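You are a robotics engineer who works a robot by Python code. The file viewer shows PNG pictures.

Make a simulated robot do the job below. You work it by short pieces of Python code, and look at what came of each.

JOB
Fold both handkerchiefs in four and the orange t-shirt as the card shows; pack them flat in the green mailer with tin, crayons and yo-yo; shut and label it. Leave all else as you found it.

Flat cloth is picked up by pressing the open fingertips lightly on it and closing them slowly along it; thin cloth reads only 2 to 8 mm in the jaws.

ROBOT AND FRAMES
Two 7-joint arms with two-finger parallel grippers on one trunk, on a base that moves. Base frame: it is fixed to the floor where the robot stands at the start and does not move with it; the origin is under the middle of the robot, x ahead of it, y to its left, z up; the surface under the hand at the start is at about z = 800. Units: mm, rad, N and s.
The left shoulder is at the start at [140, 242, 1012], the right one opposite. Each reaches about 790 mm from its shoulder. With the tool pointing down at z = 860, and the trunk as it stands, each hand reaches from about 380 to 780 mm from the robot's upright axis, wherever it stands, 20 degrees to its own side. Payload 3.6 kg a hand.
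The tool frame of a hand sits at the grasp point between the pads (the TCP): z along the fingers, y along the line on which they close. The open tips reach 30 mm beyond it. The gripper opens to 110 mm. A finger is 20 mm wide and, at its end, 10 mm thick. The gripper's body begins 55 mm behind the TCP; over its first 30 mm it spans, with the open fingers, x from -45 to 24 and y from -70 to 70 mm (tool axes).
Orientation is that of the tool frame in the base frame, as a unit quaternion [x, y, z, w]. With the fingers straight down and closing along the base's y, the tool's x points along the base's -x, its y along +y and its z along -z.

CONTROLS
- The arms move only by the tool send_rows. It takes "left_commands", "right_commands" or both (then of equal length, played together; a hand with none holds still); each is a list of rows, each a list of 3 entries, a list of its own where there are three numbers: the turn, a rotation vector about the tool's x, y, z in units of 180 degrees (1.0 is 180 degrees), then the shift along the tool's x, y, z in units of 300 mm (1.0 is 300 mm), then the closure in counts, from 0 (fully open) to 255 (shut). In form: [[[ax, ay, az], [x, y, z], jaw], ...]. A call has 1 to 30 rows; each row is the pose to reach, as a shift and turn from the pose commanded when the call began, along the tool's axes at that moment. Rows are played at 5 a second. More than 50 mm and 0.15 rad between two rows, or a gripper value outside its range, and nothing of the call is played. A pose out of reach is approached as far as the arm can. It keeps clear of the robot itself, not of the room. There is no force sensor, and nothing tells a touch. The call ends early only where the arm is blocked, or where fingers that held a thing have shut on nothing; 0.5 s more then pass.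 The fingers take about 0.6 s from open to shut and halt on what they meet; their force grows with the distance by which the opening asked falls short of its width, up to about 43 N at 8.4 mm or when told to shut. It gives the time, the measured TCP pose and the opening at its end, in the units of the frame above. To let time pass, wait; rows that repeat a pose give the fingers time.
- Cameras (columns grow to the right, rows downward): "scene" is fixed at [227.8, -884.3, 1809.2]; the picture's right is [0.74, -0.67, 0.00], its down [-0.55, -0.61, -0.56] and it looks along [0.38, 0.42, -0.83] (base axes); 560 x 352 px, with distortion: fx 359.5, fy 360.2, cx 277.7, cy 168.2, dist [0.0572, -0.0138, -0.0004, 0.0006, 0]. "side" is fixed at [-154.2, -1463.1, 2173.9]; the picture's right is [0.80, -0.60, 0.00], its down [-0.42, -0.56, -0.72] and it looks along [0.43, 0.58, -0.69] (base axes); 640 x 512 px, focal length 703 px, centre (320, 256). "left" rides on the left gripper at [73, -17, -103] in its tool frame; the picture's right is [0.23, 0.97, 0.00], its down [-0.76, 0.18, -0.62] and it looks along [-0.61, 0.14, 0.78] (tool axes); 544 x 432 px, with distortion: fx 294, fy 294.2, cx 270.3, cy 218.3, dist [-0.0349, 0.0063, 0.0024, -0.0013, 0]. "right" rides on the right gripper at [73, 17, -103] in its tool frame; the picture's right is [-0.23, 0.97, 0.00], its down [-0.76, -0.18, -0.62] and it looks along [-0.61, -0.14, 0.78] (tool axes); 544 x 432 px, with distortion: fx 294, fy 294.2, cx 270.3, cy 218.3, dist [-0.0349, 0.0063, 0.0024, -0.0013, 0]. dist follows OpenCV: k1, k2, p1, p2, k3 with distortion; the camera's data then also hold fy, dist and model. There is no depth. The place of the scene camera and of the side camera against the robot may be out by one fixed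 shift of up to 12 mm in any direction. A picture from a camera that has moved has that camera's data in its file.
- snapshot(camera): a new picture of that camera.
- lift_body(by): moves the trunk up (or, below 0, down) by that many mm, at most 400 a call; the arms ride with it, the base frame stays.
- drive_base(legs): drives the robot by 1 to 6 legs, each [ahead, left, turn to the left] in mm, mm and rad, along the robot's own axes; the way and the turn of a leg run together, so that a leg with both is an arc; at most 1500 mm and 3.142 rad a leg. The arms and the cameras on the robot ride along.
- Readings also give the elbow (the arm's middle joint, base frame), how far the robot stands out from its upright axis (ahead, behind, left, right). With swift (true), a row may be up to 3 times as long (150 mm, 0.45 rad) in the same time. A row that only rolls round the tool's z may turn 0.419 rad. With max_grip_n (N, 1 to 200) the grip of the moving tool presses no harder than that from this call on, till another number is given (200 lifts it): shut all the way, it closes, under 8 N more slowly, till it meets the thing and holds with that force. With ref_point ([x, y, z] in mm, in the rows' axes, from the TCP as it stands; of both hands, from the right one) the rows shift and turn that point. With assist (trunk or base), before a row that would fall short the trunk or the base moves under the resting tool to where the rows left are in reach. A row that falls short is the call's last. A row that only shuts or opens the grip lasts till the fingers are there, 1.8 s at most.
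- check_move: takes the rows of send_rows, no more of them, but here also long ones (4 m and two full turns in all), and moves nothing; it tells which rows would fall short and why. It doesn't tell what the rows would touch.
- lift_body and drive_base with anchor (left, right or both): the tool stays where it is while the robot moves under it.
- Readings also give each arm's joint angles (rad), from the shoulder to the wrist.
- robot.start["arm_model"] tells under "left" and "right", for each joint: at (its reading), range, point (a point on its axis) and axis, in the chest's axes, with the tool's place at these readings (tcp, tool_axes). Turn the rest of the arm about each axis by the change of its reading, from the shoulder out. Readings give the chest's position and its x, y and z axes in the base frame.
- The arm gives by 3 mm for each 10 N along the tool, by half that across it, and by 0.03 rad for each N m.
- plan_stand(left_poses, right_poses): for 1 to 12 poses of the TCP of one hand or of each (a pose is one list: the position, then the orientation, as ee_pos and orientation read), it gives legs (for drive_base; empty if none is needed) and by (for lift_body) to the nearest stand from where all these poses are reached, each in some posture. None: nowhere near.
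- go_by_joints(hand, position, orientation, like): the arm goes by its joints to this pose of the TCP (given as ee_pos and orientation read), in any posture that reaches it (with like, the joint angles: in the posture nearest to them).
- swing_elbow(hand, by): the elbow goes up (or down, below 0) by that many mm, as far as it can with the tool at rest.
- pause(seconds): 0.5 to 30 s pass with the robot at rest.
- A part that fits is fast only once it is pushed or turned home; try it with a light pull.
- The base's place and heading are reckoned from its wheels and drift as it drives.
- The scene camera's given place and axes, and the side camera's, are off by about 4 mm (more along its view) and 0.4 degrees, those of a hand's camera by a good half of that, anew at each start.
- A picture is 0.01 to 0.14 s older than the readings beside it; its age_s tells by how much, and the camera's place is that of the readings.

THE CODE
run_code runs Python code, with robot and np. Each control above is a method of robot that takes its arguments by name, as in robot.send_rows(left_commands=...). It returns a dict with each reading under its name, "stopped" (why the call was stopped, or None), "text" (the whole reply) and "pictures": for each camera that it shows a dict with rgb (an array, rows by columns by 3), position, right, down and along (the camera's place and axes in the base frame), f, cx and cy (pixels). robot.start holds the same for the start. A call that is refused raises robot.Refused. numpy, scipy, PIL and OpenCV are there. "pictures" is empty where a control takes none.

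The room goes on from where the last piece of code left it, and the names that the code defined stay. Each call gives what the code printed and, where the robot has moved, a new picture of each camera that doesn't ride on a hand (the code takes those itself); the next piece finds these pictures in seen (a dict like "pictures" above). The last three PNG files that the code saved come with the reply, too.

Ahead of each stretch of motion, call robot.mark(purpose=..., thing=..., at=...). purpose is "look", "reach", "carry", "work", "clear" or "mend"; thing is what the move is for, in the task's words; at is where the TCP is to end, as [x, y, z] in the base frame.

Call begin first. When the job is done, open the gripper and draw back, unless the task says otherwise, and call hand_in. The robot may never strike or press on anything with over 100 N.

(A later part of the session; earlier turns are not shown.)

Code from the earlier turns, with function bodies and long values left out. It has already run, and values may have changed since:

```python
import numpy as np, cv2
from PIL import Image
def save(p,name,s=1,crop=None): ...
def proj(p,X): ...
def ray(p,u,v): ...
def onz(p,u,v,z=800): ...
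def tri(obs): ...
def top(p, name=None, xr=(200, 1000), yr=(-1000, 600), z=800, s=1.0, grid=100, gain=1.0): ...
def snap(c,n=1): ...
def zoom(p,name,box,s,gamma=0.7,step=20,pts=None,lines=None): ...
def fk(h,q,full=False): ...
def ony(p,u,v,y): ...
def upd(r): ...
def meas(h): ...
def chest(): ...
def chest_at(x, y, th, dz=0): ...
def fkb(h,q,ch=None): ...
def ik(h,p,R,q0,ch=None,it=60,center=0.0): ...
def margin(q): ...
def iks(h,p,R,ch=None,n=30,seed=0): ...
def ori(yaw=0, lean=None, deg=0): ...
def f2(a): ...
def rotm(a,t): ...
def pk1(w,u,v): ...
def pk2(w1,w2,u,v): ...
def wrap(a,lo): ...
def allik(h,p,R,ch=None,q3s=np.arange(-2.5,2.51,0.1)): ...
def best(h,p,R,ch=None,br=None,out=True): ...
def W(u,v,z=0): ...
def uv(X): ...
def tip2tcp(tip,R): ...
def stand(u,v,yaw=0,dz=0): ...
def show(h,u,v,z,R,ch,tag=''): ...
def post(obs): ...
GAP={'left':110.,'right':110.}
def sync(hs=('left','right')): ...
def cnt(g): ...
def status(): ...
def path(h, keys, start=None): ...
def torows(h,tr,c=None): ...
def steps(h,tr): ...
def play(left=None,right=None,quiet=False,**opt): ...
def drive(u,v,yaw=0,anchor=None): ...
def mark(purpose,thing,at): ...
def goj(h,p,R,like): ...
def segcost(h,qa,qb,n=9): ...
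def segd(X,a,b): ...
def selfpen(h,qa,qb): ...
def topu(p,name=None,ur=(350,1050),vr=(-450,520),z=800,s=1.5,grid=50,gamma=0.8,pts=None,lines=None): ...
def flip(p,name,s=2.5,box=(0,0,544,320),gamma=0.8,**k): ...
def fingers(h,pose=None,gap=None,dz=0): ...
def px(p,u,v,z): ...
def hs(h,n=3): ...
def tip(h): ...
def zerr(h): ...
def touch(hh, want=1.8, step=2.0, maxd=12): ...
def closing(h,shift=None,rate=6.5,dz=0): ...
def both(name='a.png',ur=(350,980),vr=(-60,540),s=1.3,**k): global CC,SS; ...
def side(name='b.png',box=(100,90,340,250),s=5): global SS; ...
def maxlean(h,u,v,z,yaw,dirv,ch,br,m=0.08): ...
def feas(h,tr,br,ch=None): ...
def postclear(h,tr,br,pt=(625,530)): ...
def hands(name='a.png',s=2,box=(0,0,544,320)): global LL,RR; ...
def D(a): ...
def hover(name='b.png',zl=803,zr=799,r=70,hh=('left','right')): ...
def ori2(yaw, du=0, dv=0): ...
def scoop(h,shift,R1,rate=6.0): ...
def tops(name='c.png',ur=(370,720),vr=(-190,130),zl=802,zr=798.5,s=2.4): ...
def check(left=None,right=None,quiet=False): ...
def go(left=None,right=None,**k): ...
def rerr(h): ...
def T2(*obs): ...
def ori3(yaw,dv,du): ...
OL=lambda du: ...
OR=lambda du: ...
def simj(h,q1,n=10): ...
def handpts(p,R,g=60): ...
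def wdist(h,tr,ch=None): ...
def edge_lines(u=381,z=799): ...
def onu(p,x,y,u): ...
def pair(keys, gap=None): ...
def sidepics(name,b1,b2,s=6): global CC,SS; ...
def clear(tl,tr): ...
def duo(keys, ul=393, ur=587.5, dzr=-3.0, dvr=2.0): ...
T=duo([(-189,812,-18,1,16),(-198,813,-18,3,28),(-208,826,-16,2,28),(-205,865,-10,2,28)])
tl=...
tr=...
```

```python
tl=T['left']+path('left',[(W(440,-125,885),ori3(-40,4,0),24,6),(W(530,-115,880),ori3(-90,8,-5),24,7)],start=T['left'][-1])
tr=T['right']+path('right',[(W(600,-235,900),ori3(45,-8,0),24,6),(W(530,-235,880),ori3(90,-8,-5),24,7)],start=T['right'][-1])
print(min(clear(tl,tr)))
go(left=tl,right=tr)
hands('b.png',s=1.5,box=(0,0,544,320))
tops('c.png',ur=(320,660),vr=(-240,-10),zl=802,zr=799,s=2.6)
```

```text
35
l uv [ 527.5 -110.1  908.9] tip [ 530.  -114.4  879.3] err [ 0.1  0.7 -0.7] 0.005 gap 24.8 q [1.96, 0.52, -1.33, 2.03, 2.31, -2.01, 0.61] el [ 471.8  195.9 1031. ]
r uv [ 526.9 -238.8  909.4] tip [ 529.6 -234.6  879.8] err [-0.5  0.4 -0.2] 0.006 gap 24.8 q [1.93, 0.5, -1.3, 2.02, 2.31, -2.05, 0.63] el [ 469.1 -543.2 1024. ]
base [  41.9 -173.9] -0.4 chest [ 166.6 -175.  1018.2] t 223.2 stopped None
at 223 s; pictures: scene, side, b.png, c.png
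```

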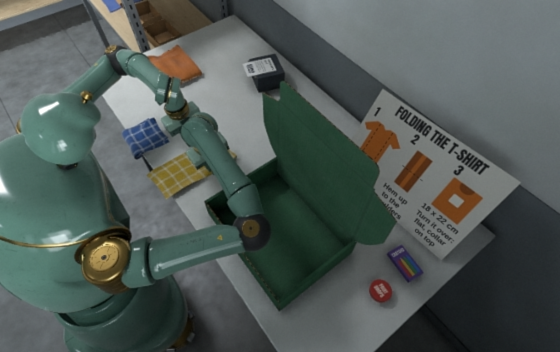

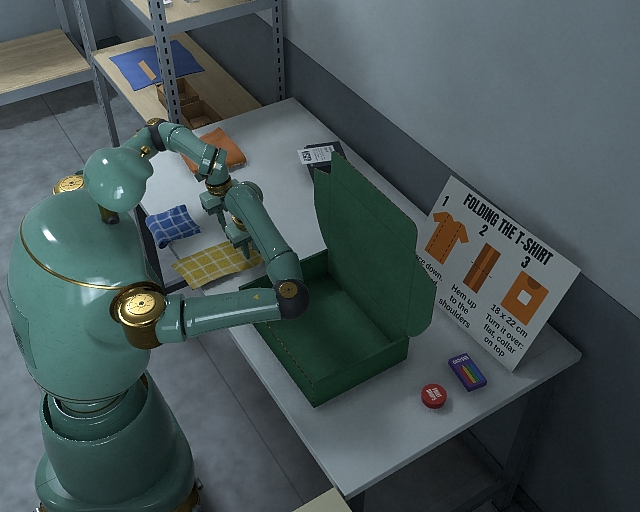

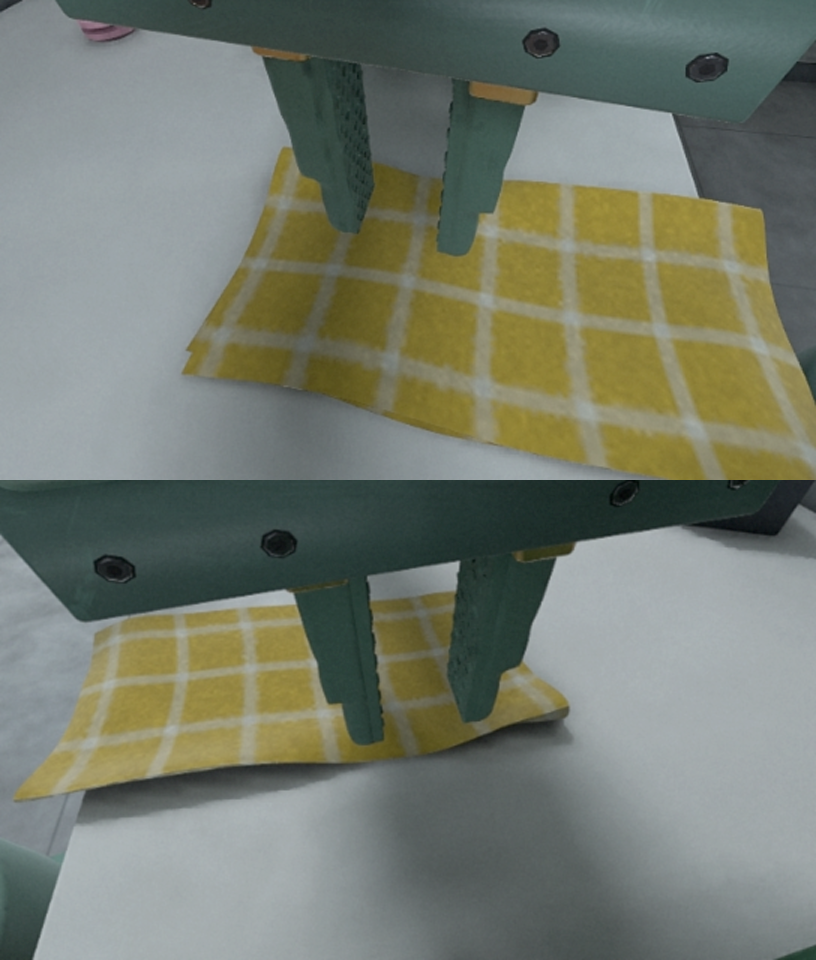

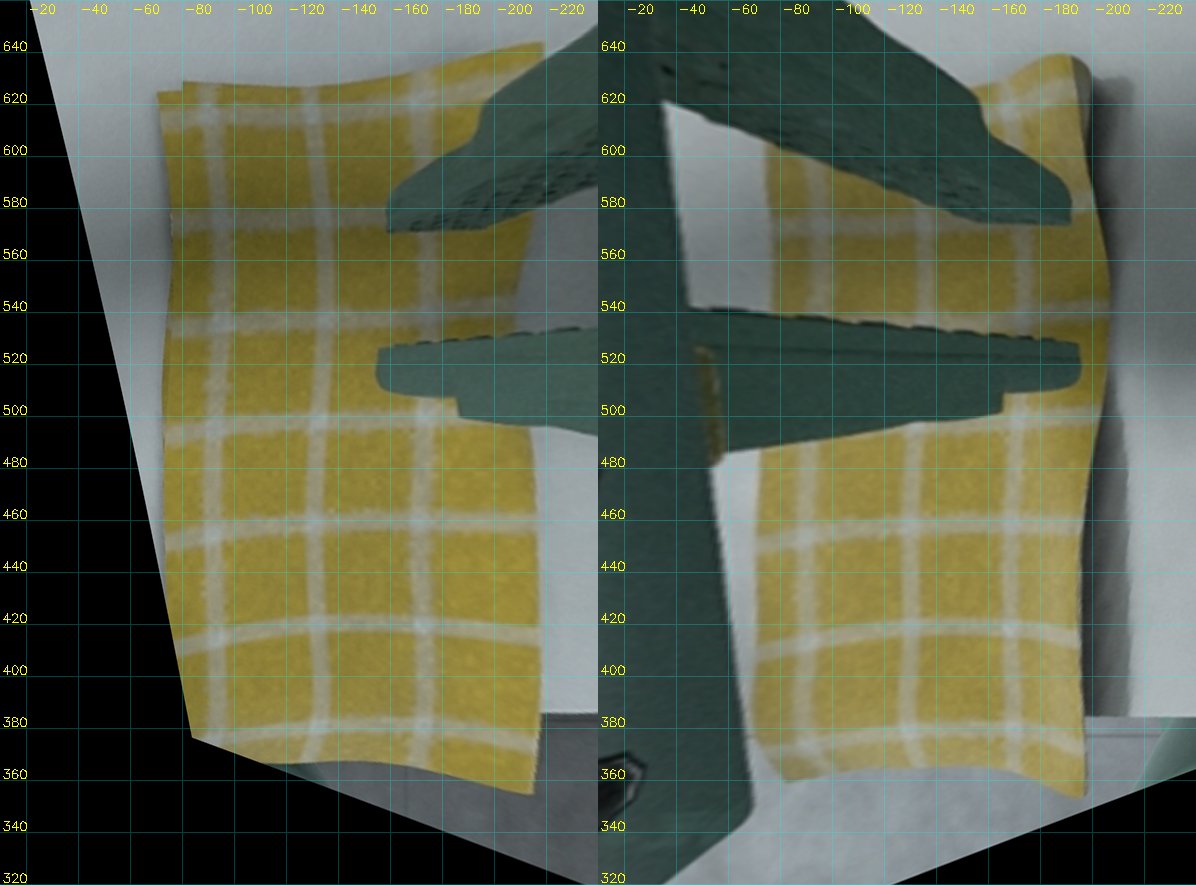

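```python
mark('reach','yellow handkerchief',tip2tcp(W(326,-92,795),OL(-89)))
drive(-165,-137)
tl=path('left',[(W(318,-85,800),ori3(-90,6,-25),24,4),(W(320,-88,767),ori3(-90,6,-58),30,4),(W(328,-92,795),OL(-89),64,5)])
tr=path('right',[(W(318,-190,796),ori3(90,-6,-25),24,4),(W(320,-187,763),ori3(90,-6,-58),30,4),(W(328,-182,797),OR(-89),64,5)])
print(clear(tl,tr),wdist('left',tl))
go(left=tl,right=tr)
LL=hs('left');RR=hs('right')
Image.fromarray(np.hstack([zoom(LL,None,(150,20,400,300),2.8,step=20), zoom(RR,None,(150,20,400,300),2.8,step=20)])).save('a.png')
```

```text
l uv [318.7 -66.4 909.6] tip [321.4 -70.6 880. ] err [0. 0. 0.] 0.0 gap 24.8 q [1.96, 0.52, -1.33, 2.03, 2.31, -2.01, 0.62] el [ 258.1  238.3 1032. ]
r uv [ 320.9 -195.6  910.3] tip [ 323.5 -191.3  880.7] err [0. 0. 0.] 0.0 gap 24.8 q [1.93, 0.5, -1.3, 2.01, 2.31, -2.05, 0.63] el [ 267.4 -500.6 1025.1]
base [-162.2 -140.8] 0.5 chest [ -41.2 -136.8 1018.3] t 225.1 stopped None
[48, 42, 37, 33, 31, 30, 29, 27, 28, 30, 32, 34, 37] [347, 329, 314, 301, 282, 269, 264, 266, 268, 273, 280, 288, 295]
l uv [298.8 -86.  795.7] tip [328.2 -92.2 795.2] err [ 0.2 -0.2  0.2] 0.003 gap 63.9 q [1.54, 0.36, -2.18, 2.31, 0.33, -2.52, 1.26] el [249.1 193.4 886. ]
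r uv [ 298.5 -188.3  797.1] tip [ 327.9 -182.   796.7] err [-0.1 -0.1 -0.4] 0.005 gap 63.9 q [1.51, 0.38, -2.15, 2.33, 0.29, -2.5, 1.22] el [ 248.1 -471.2  879.9]
base [-162.3 -140.7] 0.5 chest [ -40.8 -136.9 1018.4] t 228.1 stopped None
at 228 s; pictures: scene, side, a.png
```

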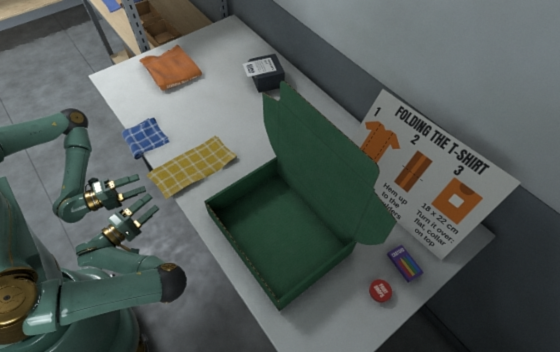

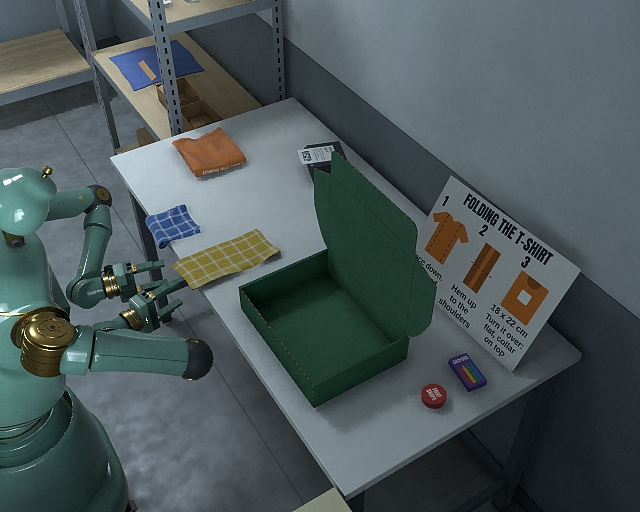

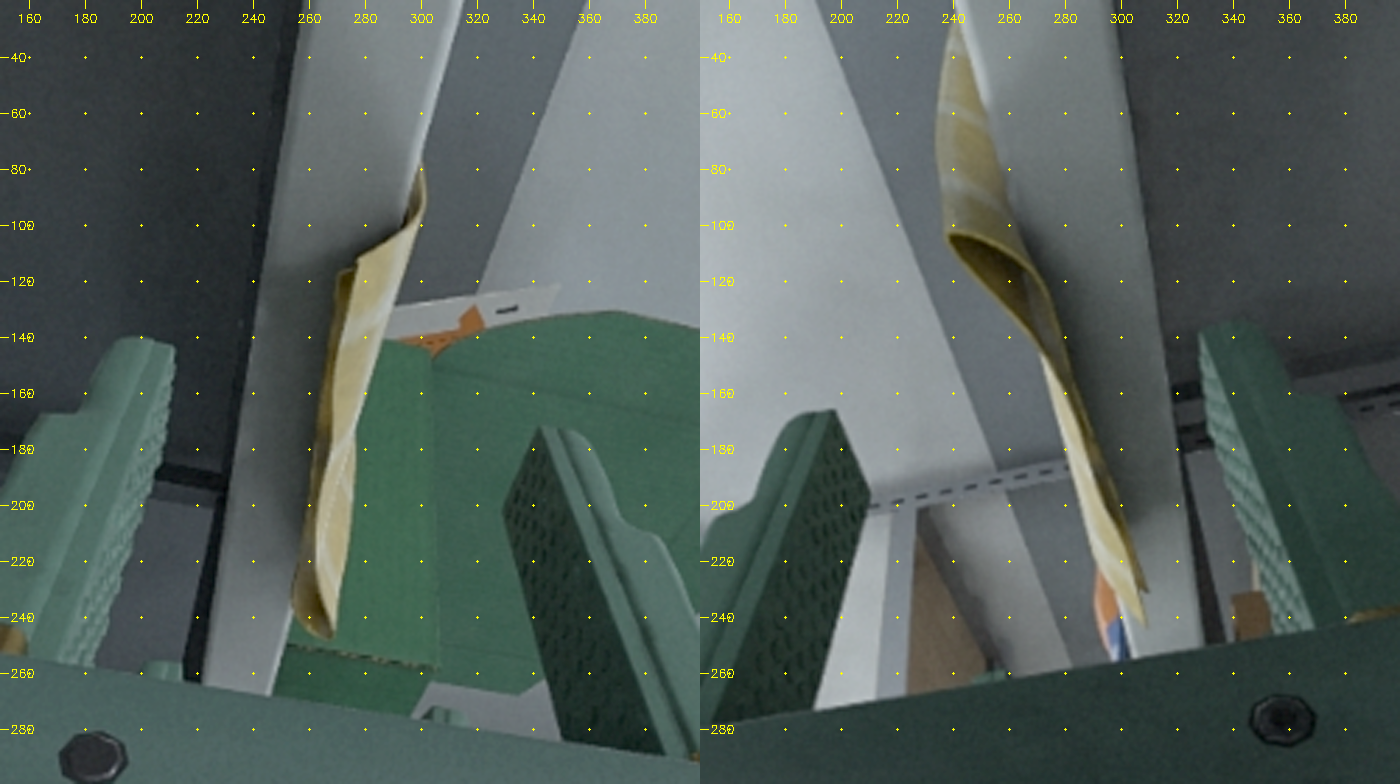

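```python
for n,a,b in (('top corner',(277.5,112),(308,243)),('low corner',(270.5,116.5),(310,232)),('crease',(269,247),(238,104))):
    X,e=tri([(LL,*a),(RR,*b)]); print(n,uv(X),np.round(e,1))
print('L top',onu(LL,314.5,22,382),onu(LL,247,266,382),'R top',onu(RR,241,22,382),onu(RR,304,254,382))
CC=snap('scene',4);SS=snap('side',4)
Ls=fingers('left')+fingers('right')+[[W(381,-260,800),W(381,0,800)]]
Image.fromarray(np.hstack([zoom(CC,None,(115,150,185,220),10,step=0,lines=Ls),zoom(SS,None,(140,240,210,310),10,step=0,lines=Ls)])).save('b.png')
both('a.png',ur=(300,680),vr=(-260,20),s=2.4,grid=20)
```

```text
top corner [353.7 -72.8 787.6] [2.9 2.9]
low corner [359.5 -79.8 784.6] [3.3 3.3]
crease [ 360.5 -203.5  809.5] [5.1 5.1]
L top [382.  -36.3 799.2] [ 382.  -279.9  804.9] R top [ 382.  -234.9  793.2] [382.  -12.4 792.7]
at 228 s; pictures: b.png, a.png
```

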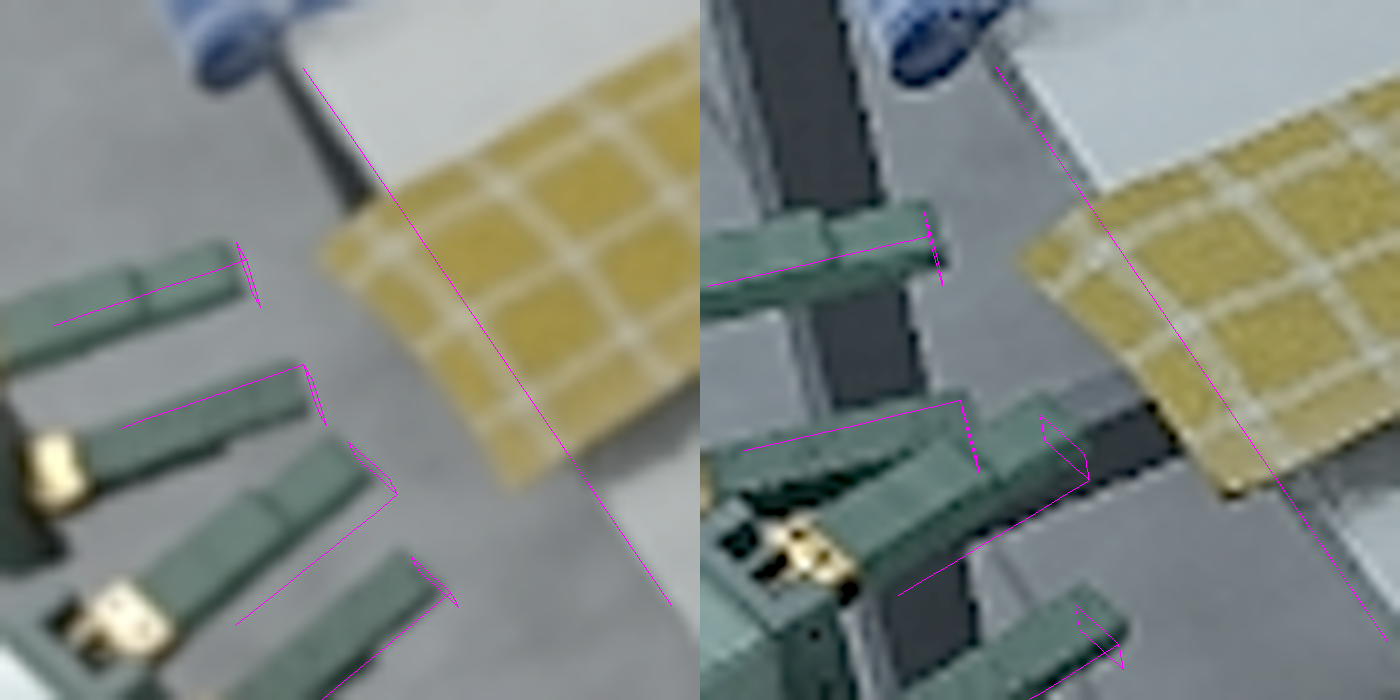

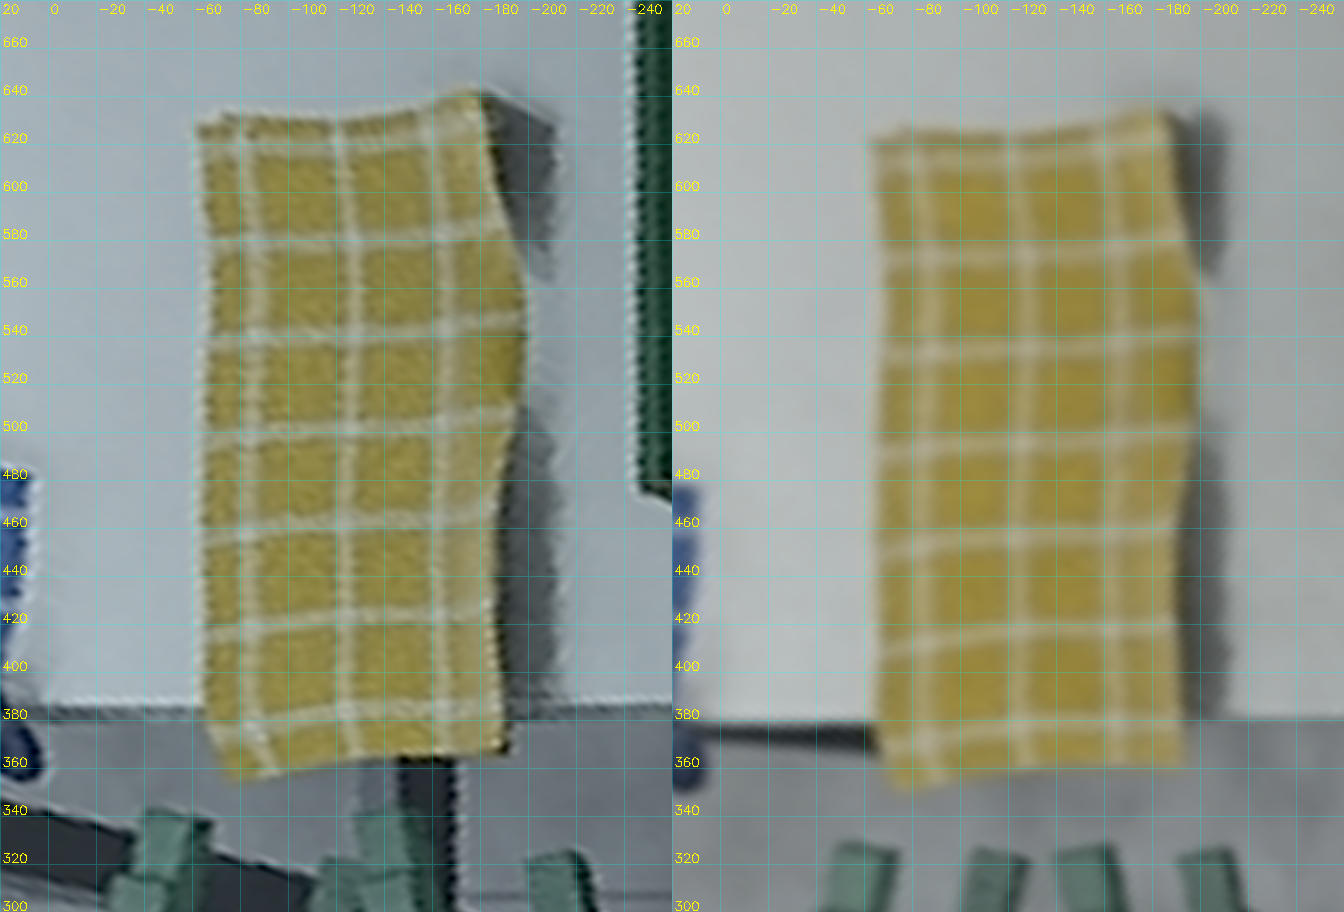

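```python
mark('reach','yellow handkerchief',tip2tcp(W(376,-97,801),OL(-89)))
tl=path('left',[(W(350,-96,799),None,56,2),(W(376,-97,800),None,46,3)])
tr=path('right',[(W(350,-179,798),None,56,2),(W(376,-178,798),None,46,3)])
go(left=tl,right=tr)
CC=snap('scene',4);SS=snap('side',4)
Ls=fingers('left')+fingers('right')+[[W(381,-260,800),W(381,0,800)]]
Image.fromarray(np.hstack([zoom(CC,None,(125,145,195,215),10,step=0,lines=Ls),zoom(SS,None,(150,235,220,305),10,step=0,lines=Ls)])).save('b.png')
LL=hs('left');RR=hs('right')
Image.fromarray(np.hstack([zoom(LL,None,(150,20,400,300),2.8,step=20), zoom(RR,None,(150,20,400,300),2.8,step=20)])).save('a.png')
```

```text
l uv [347.7 -90.8 800.3] tip [377.1 -97.1 799.8] err [ 1.1 -0.1 -0.2] 0.003 gap 45.9 q [1.68, 0.35, -2.19, 2.22, 0.33, -2.31, 1.25] el [264.5 190.9 926. ]
r uv [ 347.2 -183.8  798.3] tip [ 376.6 -177.6  797.8] err [ 0.6  0.4 -0.2] 0.001 gap 45.9 q [1.64, 0.38, -2.16, 2.23, 0.29, -2.3, 1.21] el [ 264.  -468.7  915.9]
base [-162.3 -140.7] 0.5 chest [ -40.7 -136.8 1018.4] t 229.5 stopped None
at 230 s; pictures: scene, side, b.png, a.png
```

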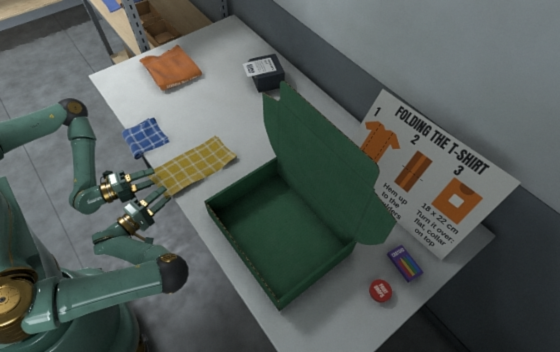

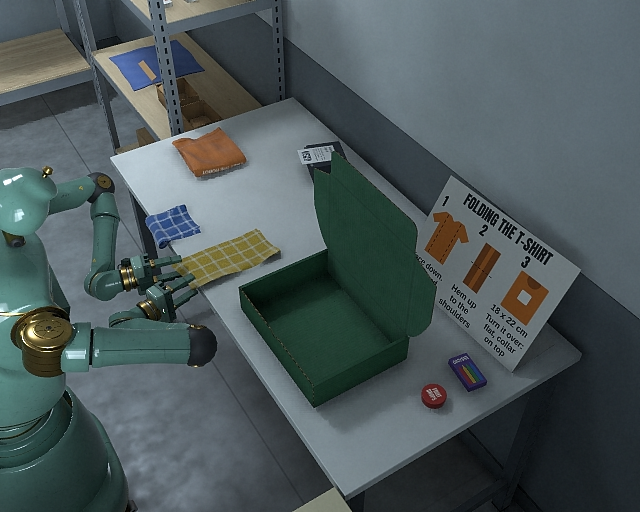

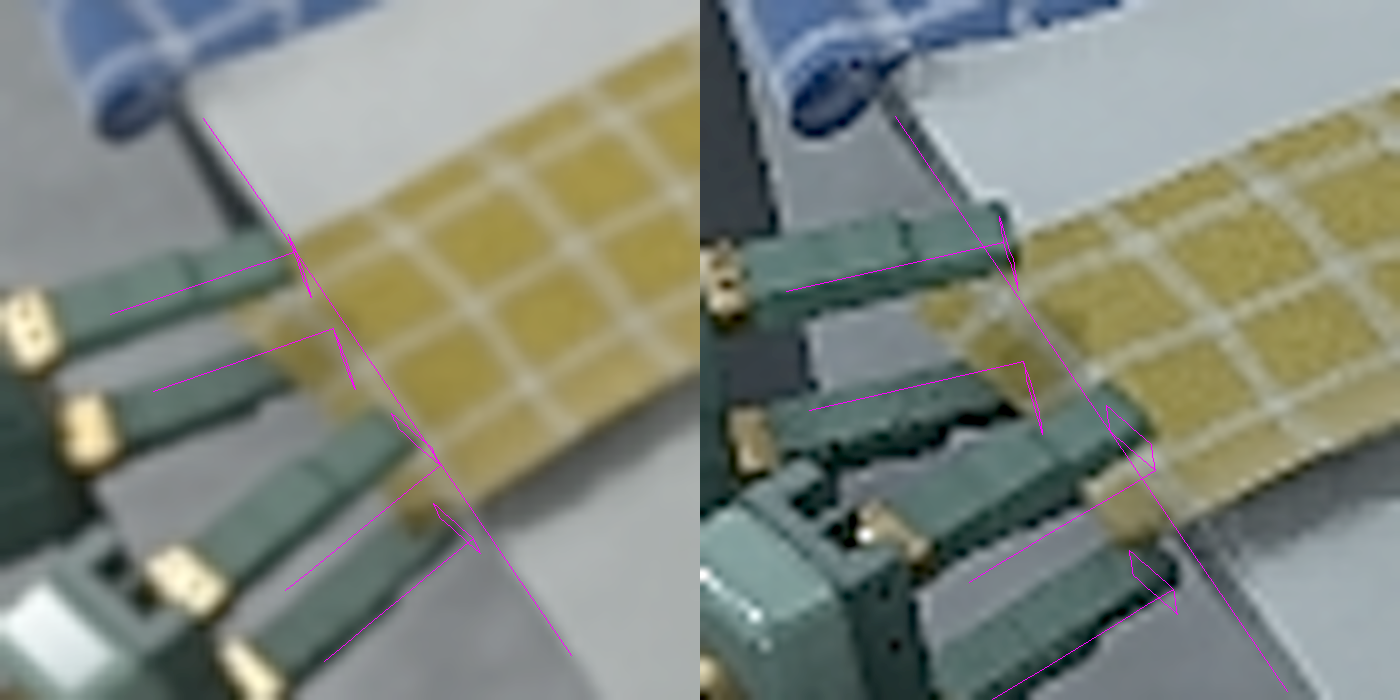

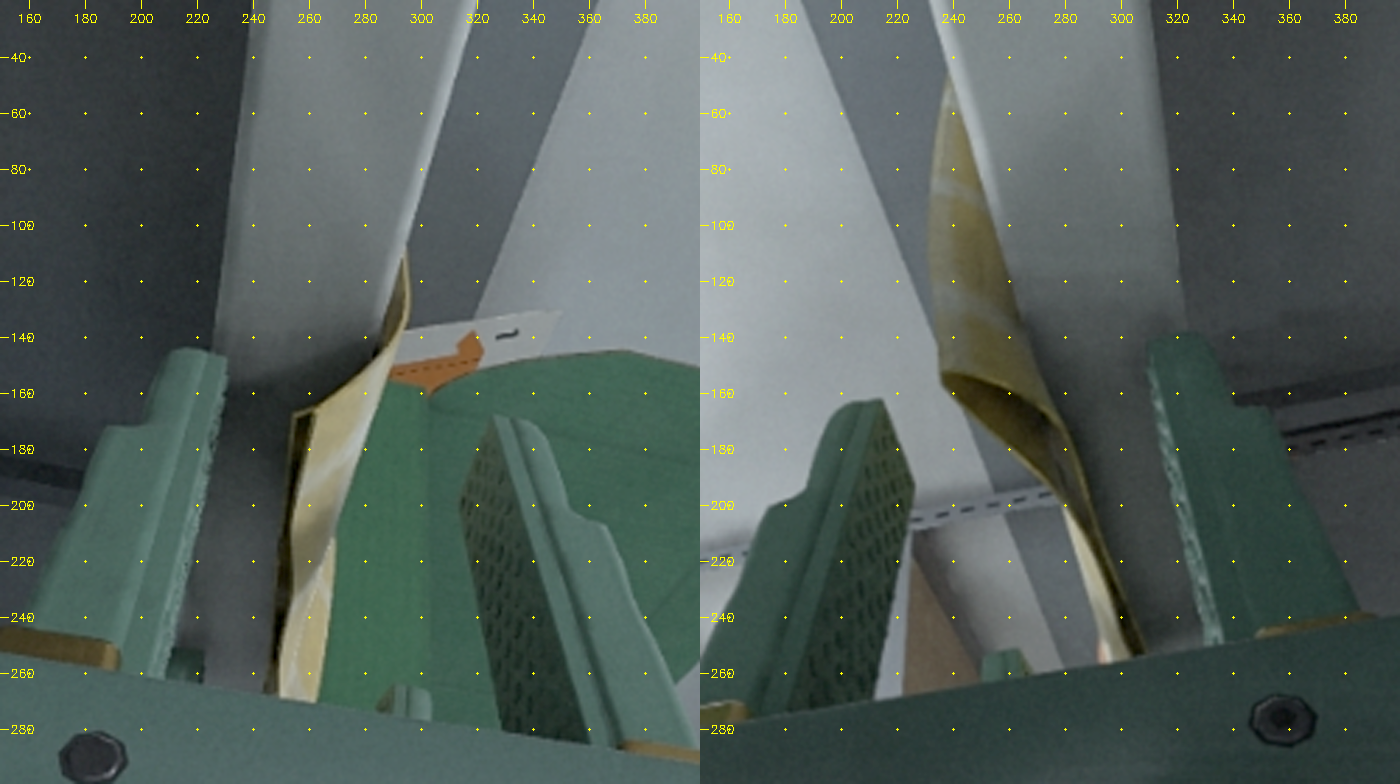

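```python
mark('work','yellow handkerchief',tip2tcp(W(376,-97,802),OL(-89)))
tl=path('left',[(W(376,-97,802),None,14,4),(None,None,0,1),(None,None,0,1)])
tr=path('right',[(W(376.5,-178,797.5),None,14,4),(None,None,0,1),(None,None,0,1)])
r=go(left=tl,right=tr)
if r['stopped']:
    GAP['left']=GAP['right']=0
    play(left=path('left',[(None,None,0,1)]),right=path('right',[(None,None,0,1)]))
LL=hs('left');RR=hs('right')
Image.fromarray(np.hstack([zoom(LL,None,(180,60,380,290),3.5,step=0), zoom(RR,None,(160,60,360,290),3.5,step=0)])).save('a.png')
```

```text
l uv [347.3 -90.8 802.5] tip [376.7 -97.1 801.9] err [ 0.7 -0.  -0. ] 0.005 gap 2.2 q [1.68, 0.35, -2.18, 2.23, 0.34, -2.31, 1.24] el [264.3 190.8 926.9]
r uv [ 347.6 -184.1  797.9] tip [ 376.9 -177.8  797.3] err [ 0.4  0.1 -0.1] 0.004 gap 2.2 q [1.64, 0.38, -2.16, 2.23, 0.29, -2.3, 1.21] el [ 264.  -468.7  917. ]
base [-162.3 -140.7] 0.5 chest [ -40.7 -136.9 1018.4] t 231.9 stopped None
at 232 s; pictures: scene, side, a.png
```

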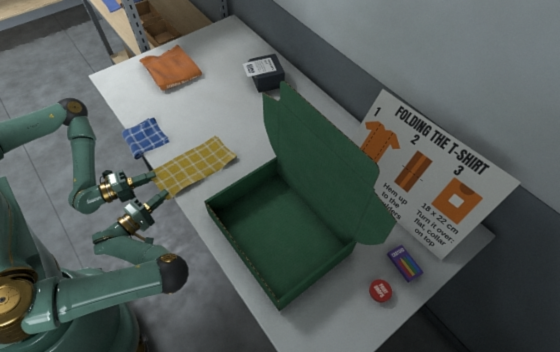

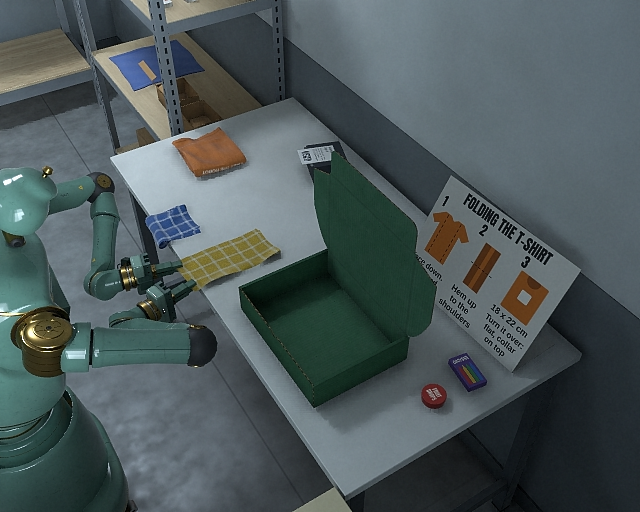

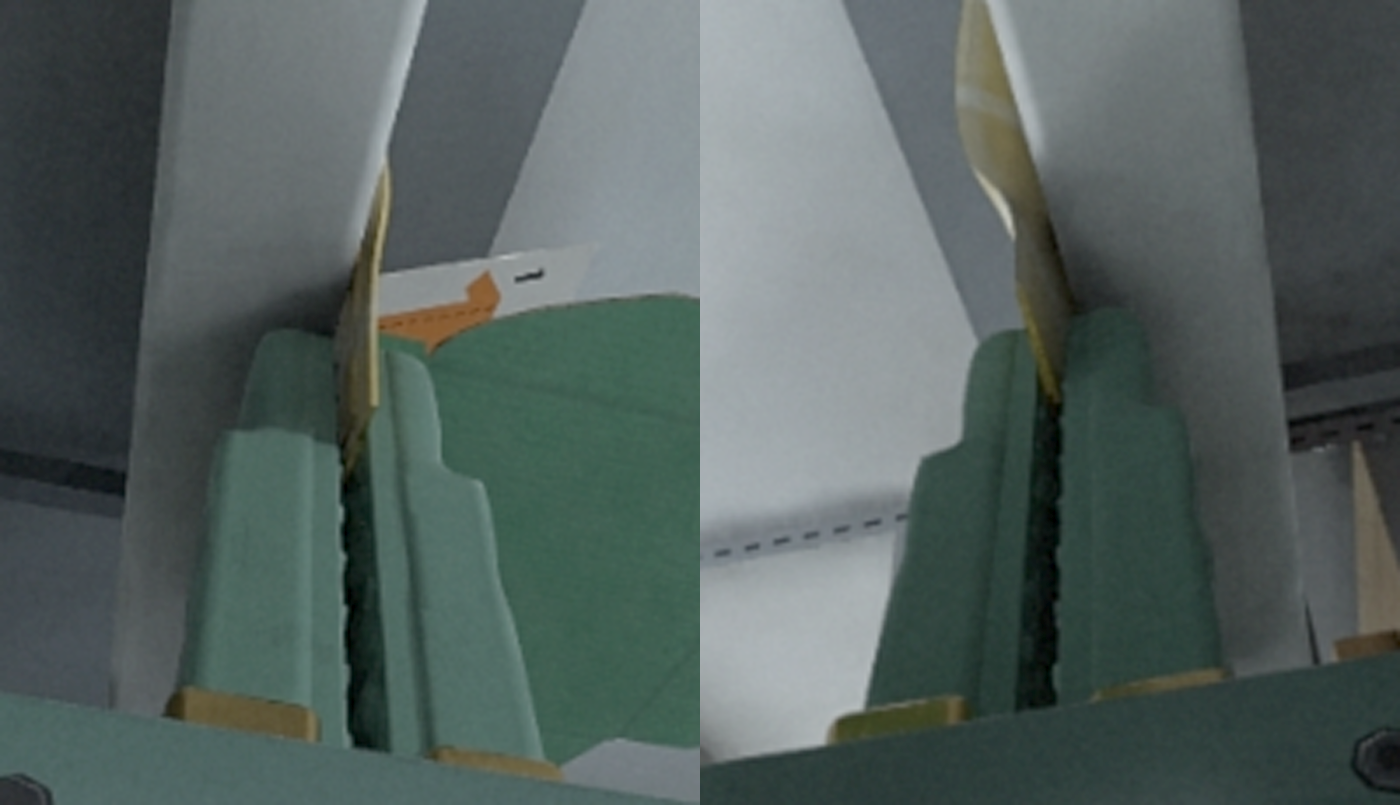

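```python
PV={'left':-98.0,'right':-177.0}; PDZ={'left':0,'right':-4.5}
mark('work','yellow handkerchief',tip2tcp(W(345,-98,965),OL(-30)))
T=pair([(372,845,-72,3),(362,900,-50,4),(345,965,-30,5)])
print(wdist('left',T['left']))
go(**T)
both('a.png',ur=(300,600),vr=(-260,20),s=2.4,grid=20)
hands('b.png',s=1.5,box=(0,0,544,320))
tops('c.png',ur=(350,570),vr=(-240,-40),zl=803,zr=798,s=3.2)
```

```text
[296, 279, 267, 260, 259, 263, 272, 282, 293, 306, 320, 335]
l uv [330.9 -92.3 990.1] tip [345.5 -98.5 964.6] err [ 0.6 -0.5 -0.3] 0.005 gap 2.2 q [2.27, 0.51, -1.43, 2.15, 2.04, -1.8, 0.61] el [ 241.6  233.9 1115.1]
r uv [ 330.  -183.   985.5] tip [ 344.7 -176.7  960.1] err [-0.3  0.2 -0.4] 0.002 gap 2.2 q [2.2, 0.52, -1.37, 2.18, 2.03, -1.87, 0.66] el [ 251.1 -508.1 1099. ]
base [-162.3 -140.8] 0.5 chest [ -40.7 -136.8 1018.5] t 234.8 stopped None
at 235 s; pictures: scene, side, a.png, b.png, c.png
```

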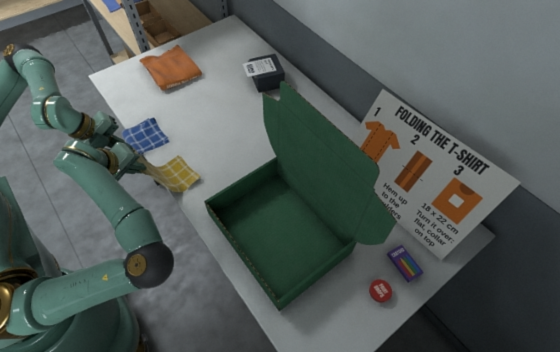

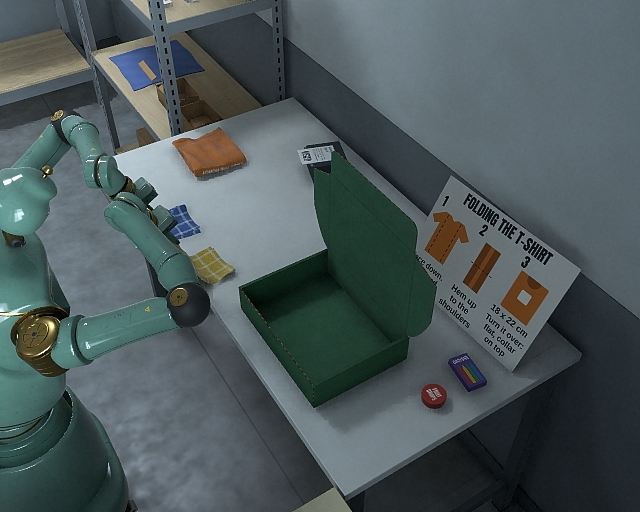

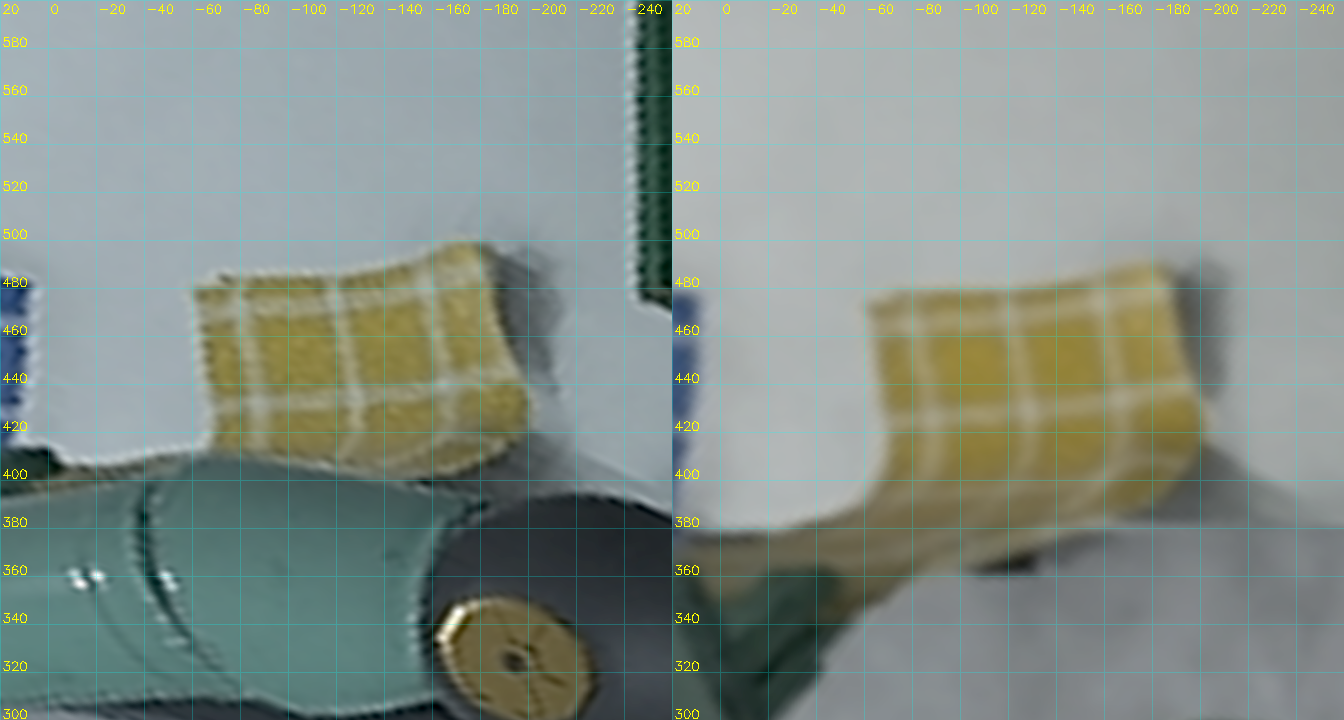

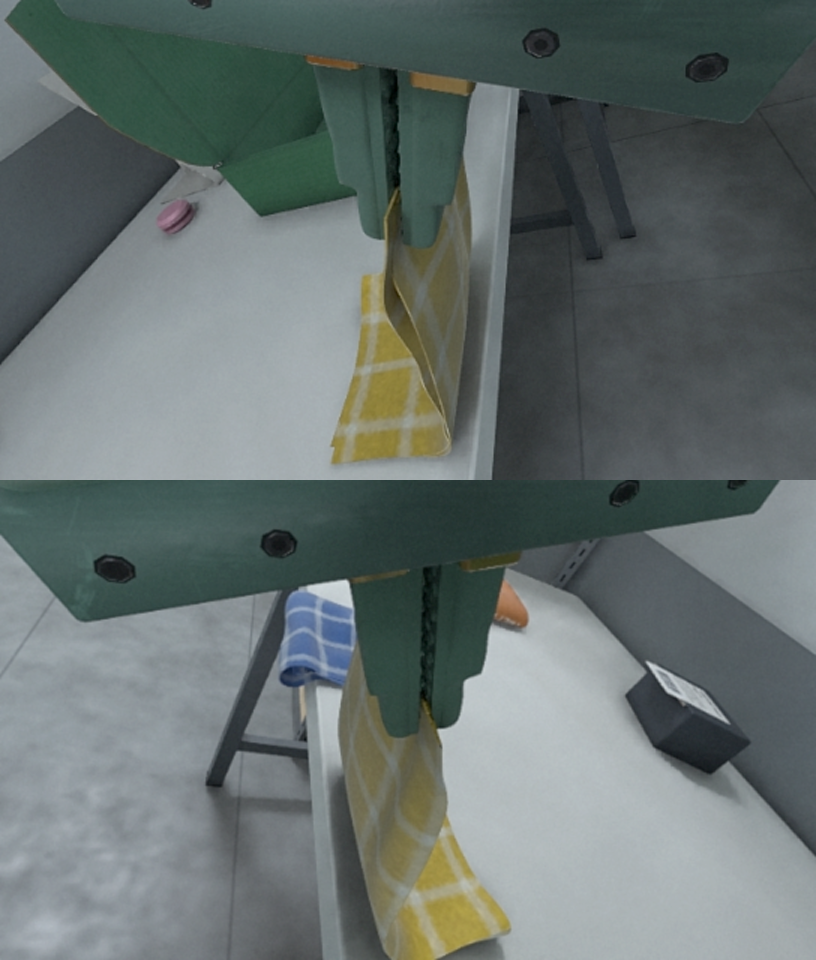

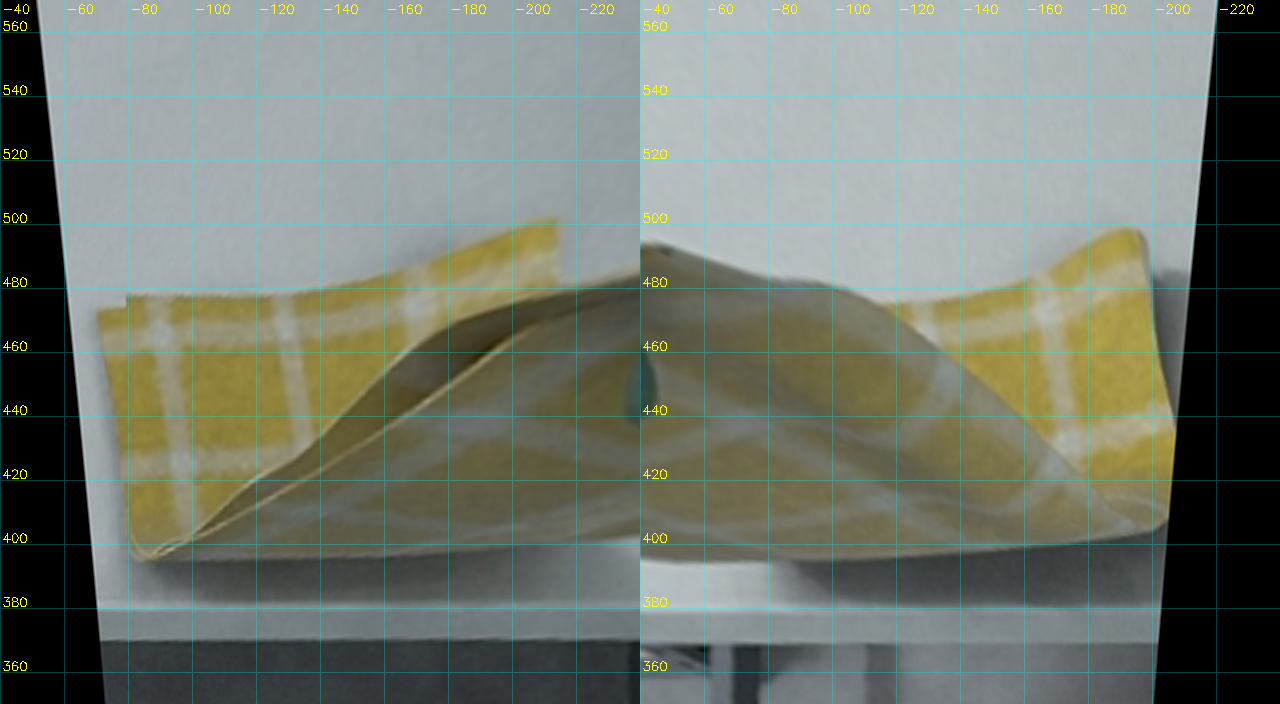

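```python
PV={'left':-96.0,'right':-175.0}
mark('work','yellow handkerchief',tip2tcp(W(450,-96,828),OL(15)))
T=pair([(330,935,-26,2),(326,908,-22,3),(357,898,-12,3),(402,882,0,3),(438,854,9,3),(450,828,15,3)])
go(**T)
hands('b.png',s=1.8,box=(60,0,484,280))
hover('a.png',zl=804,zr=799,r=80)
```

```text
l uv [457.  -90.1 856. ] tip [449.5 -96.3 827.6] err [-0.6 -0.4 -0.3] 0.005 gap 2.2 q [1.92, 0.2, -1.49, 1.03, 2.54, -2.04, -0.01] el [ 287.   140.7 1016. ]
r uv [ 457.4 -180.9  852. ] tip [ 449.8 -174.7  823.7] err [-0.2  0.3  0.2] 0.003 gap 2.2 q [1.89, 0.21, -1.45, 1.04, 2.52, -2.05, 0.01] el [ 290.1 -413.2 1008.9]
base [-162.3 -140.7] 0.5 chest [ -40.9 -136.9 1018.6] t 238.9 stopped None
at 239 s; pictures: scene, side, b.png, a.png
```

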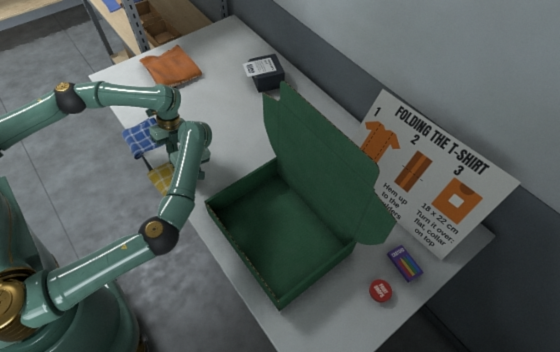

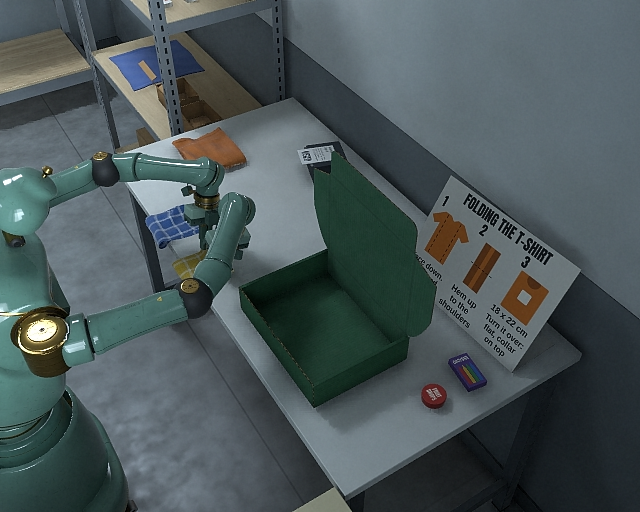

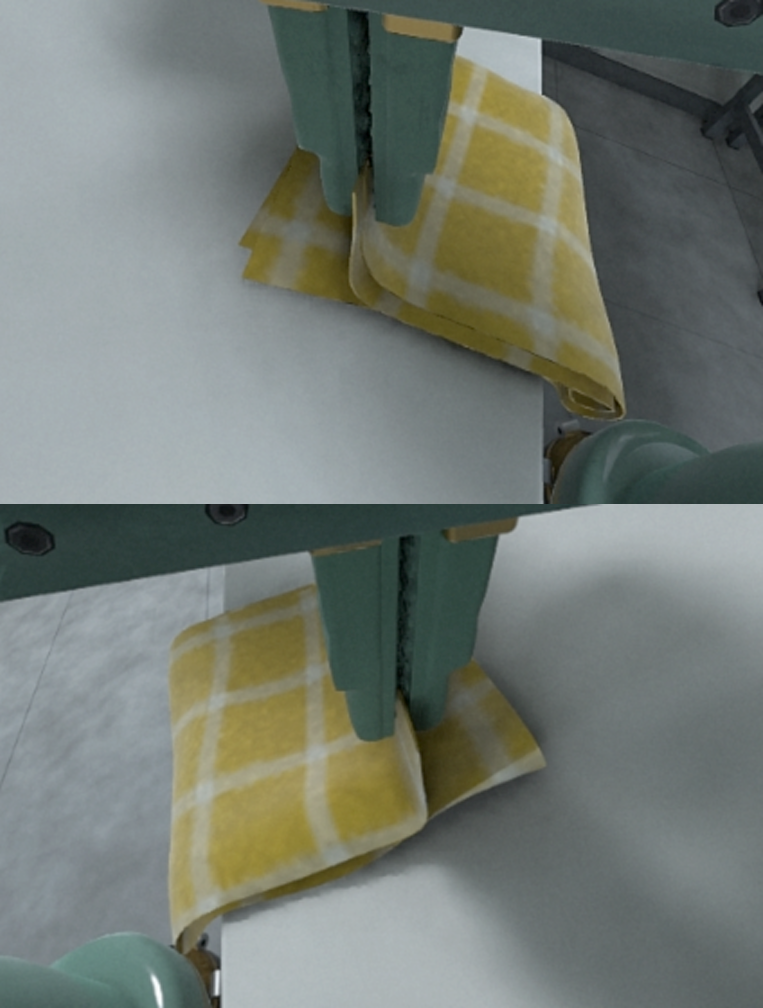

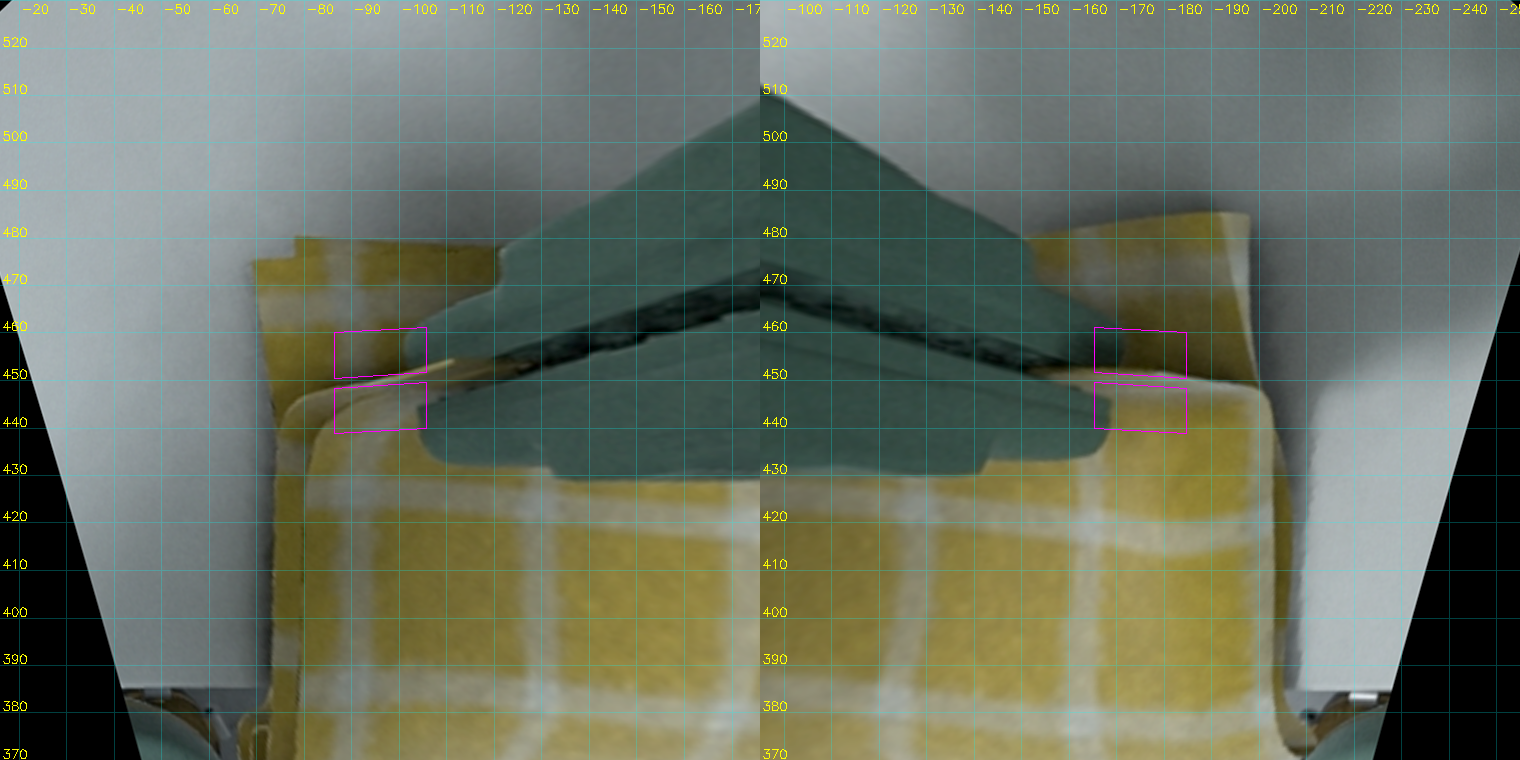

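```python
PDU={'left':0,'right':4}
mark('work','yellow handkerchief',tip2tcp(W(455,-96,815),OL(15)))
go(**pair([(455,815,15,3)]),quiet=True)
GAP['left']=GAP['right']=13
mark('clear','yellow handkerchief',tip2tcp(W(470,-96,885),OL(-8)))
go(**pair([(456,815,15,1,16),(464,816,12,3,26),(475,832,6,2,26),(468,885,-8,3,30)]))
hands('b.png',s=1.8,box=(60,0,484,280))
tops('c.png',ur=(320,520),vr=(-240,-40),zl=806,zr=801,s=3.2)
```

```text
l uv [464.4 -89.8 913.4] tip [468.6 -96.  884.4] err [ 0.5 -0.  -0.7] 0.004 gap 29.1 q [2.0, 0.34, -1.43, 1.42, 2.17, -1.82, 0.06] el [ 276.9  184.8 1044.1]
r uv [ 468.4 -181.3  909.3] tip [ 472.5 -174.9  880.3] err [ 0.5 -0.  -0.3] 0.005 gap 29.1 q [1.97, 0.35, -1.39, 1.41, 2.15, -1.84, 0.08] el [ 281.9 -456.2 1034.9]
base [-162.2 -140.8] 0.5 chest [ -40.3 -136.9 1018.6] t 242.3 stopped None
at 242 s; pictures: scene, side, b.png, c.png
```

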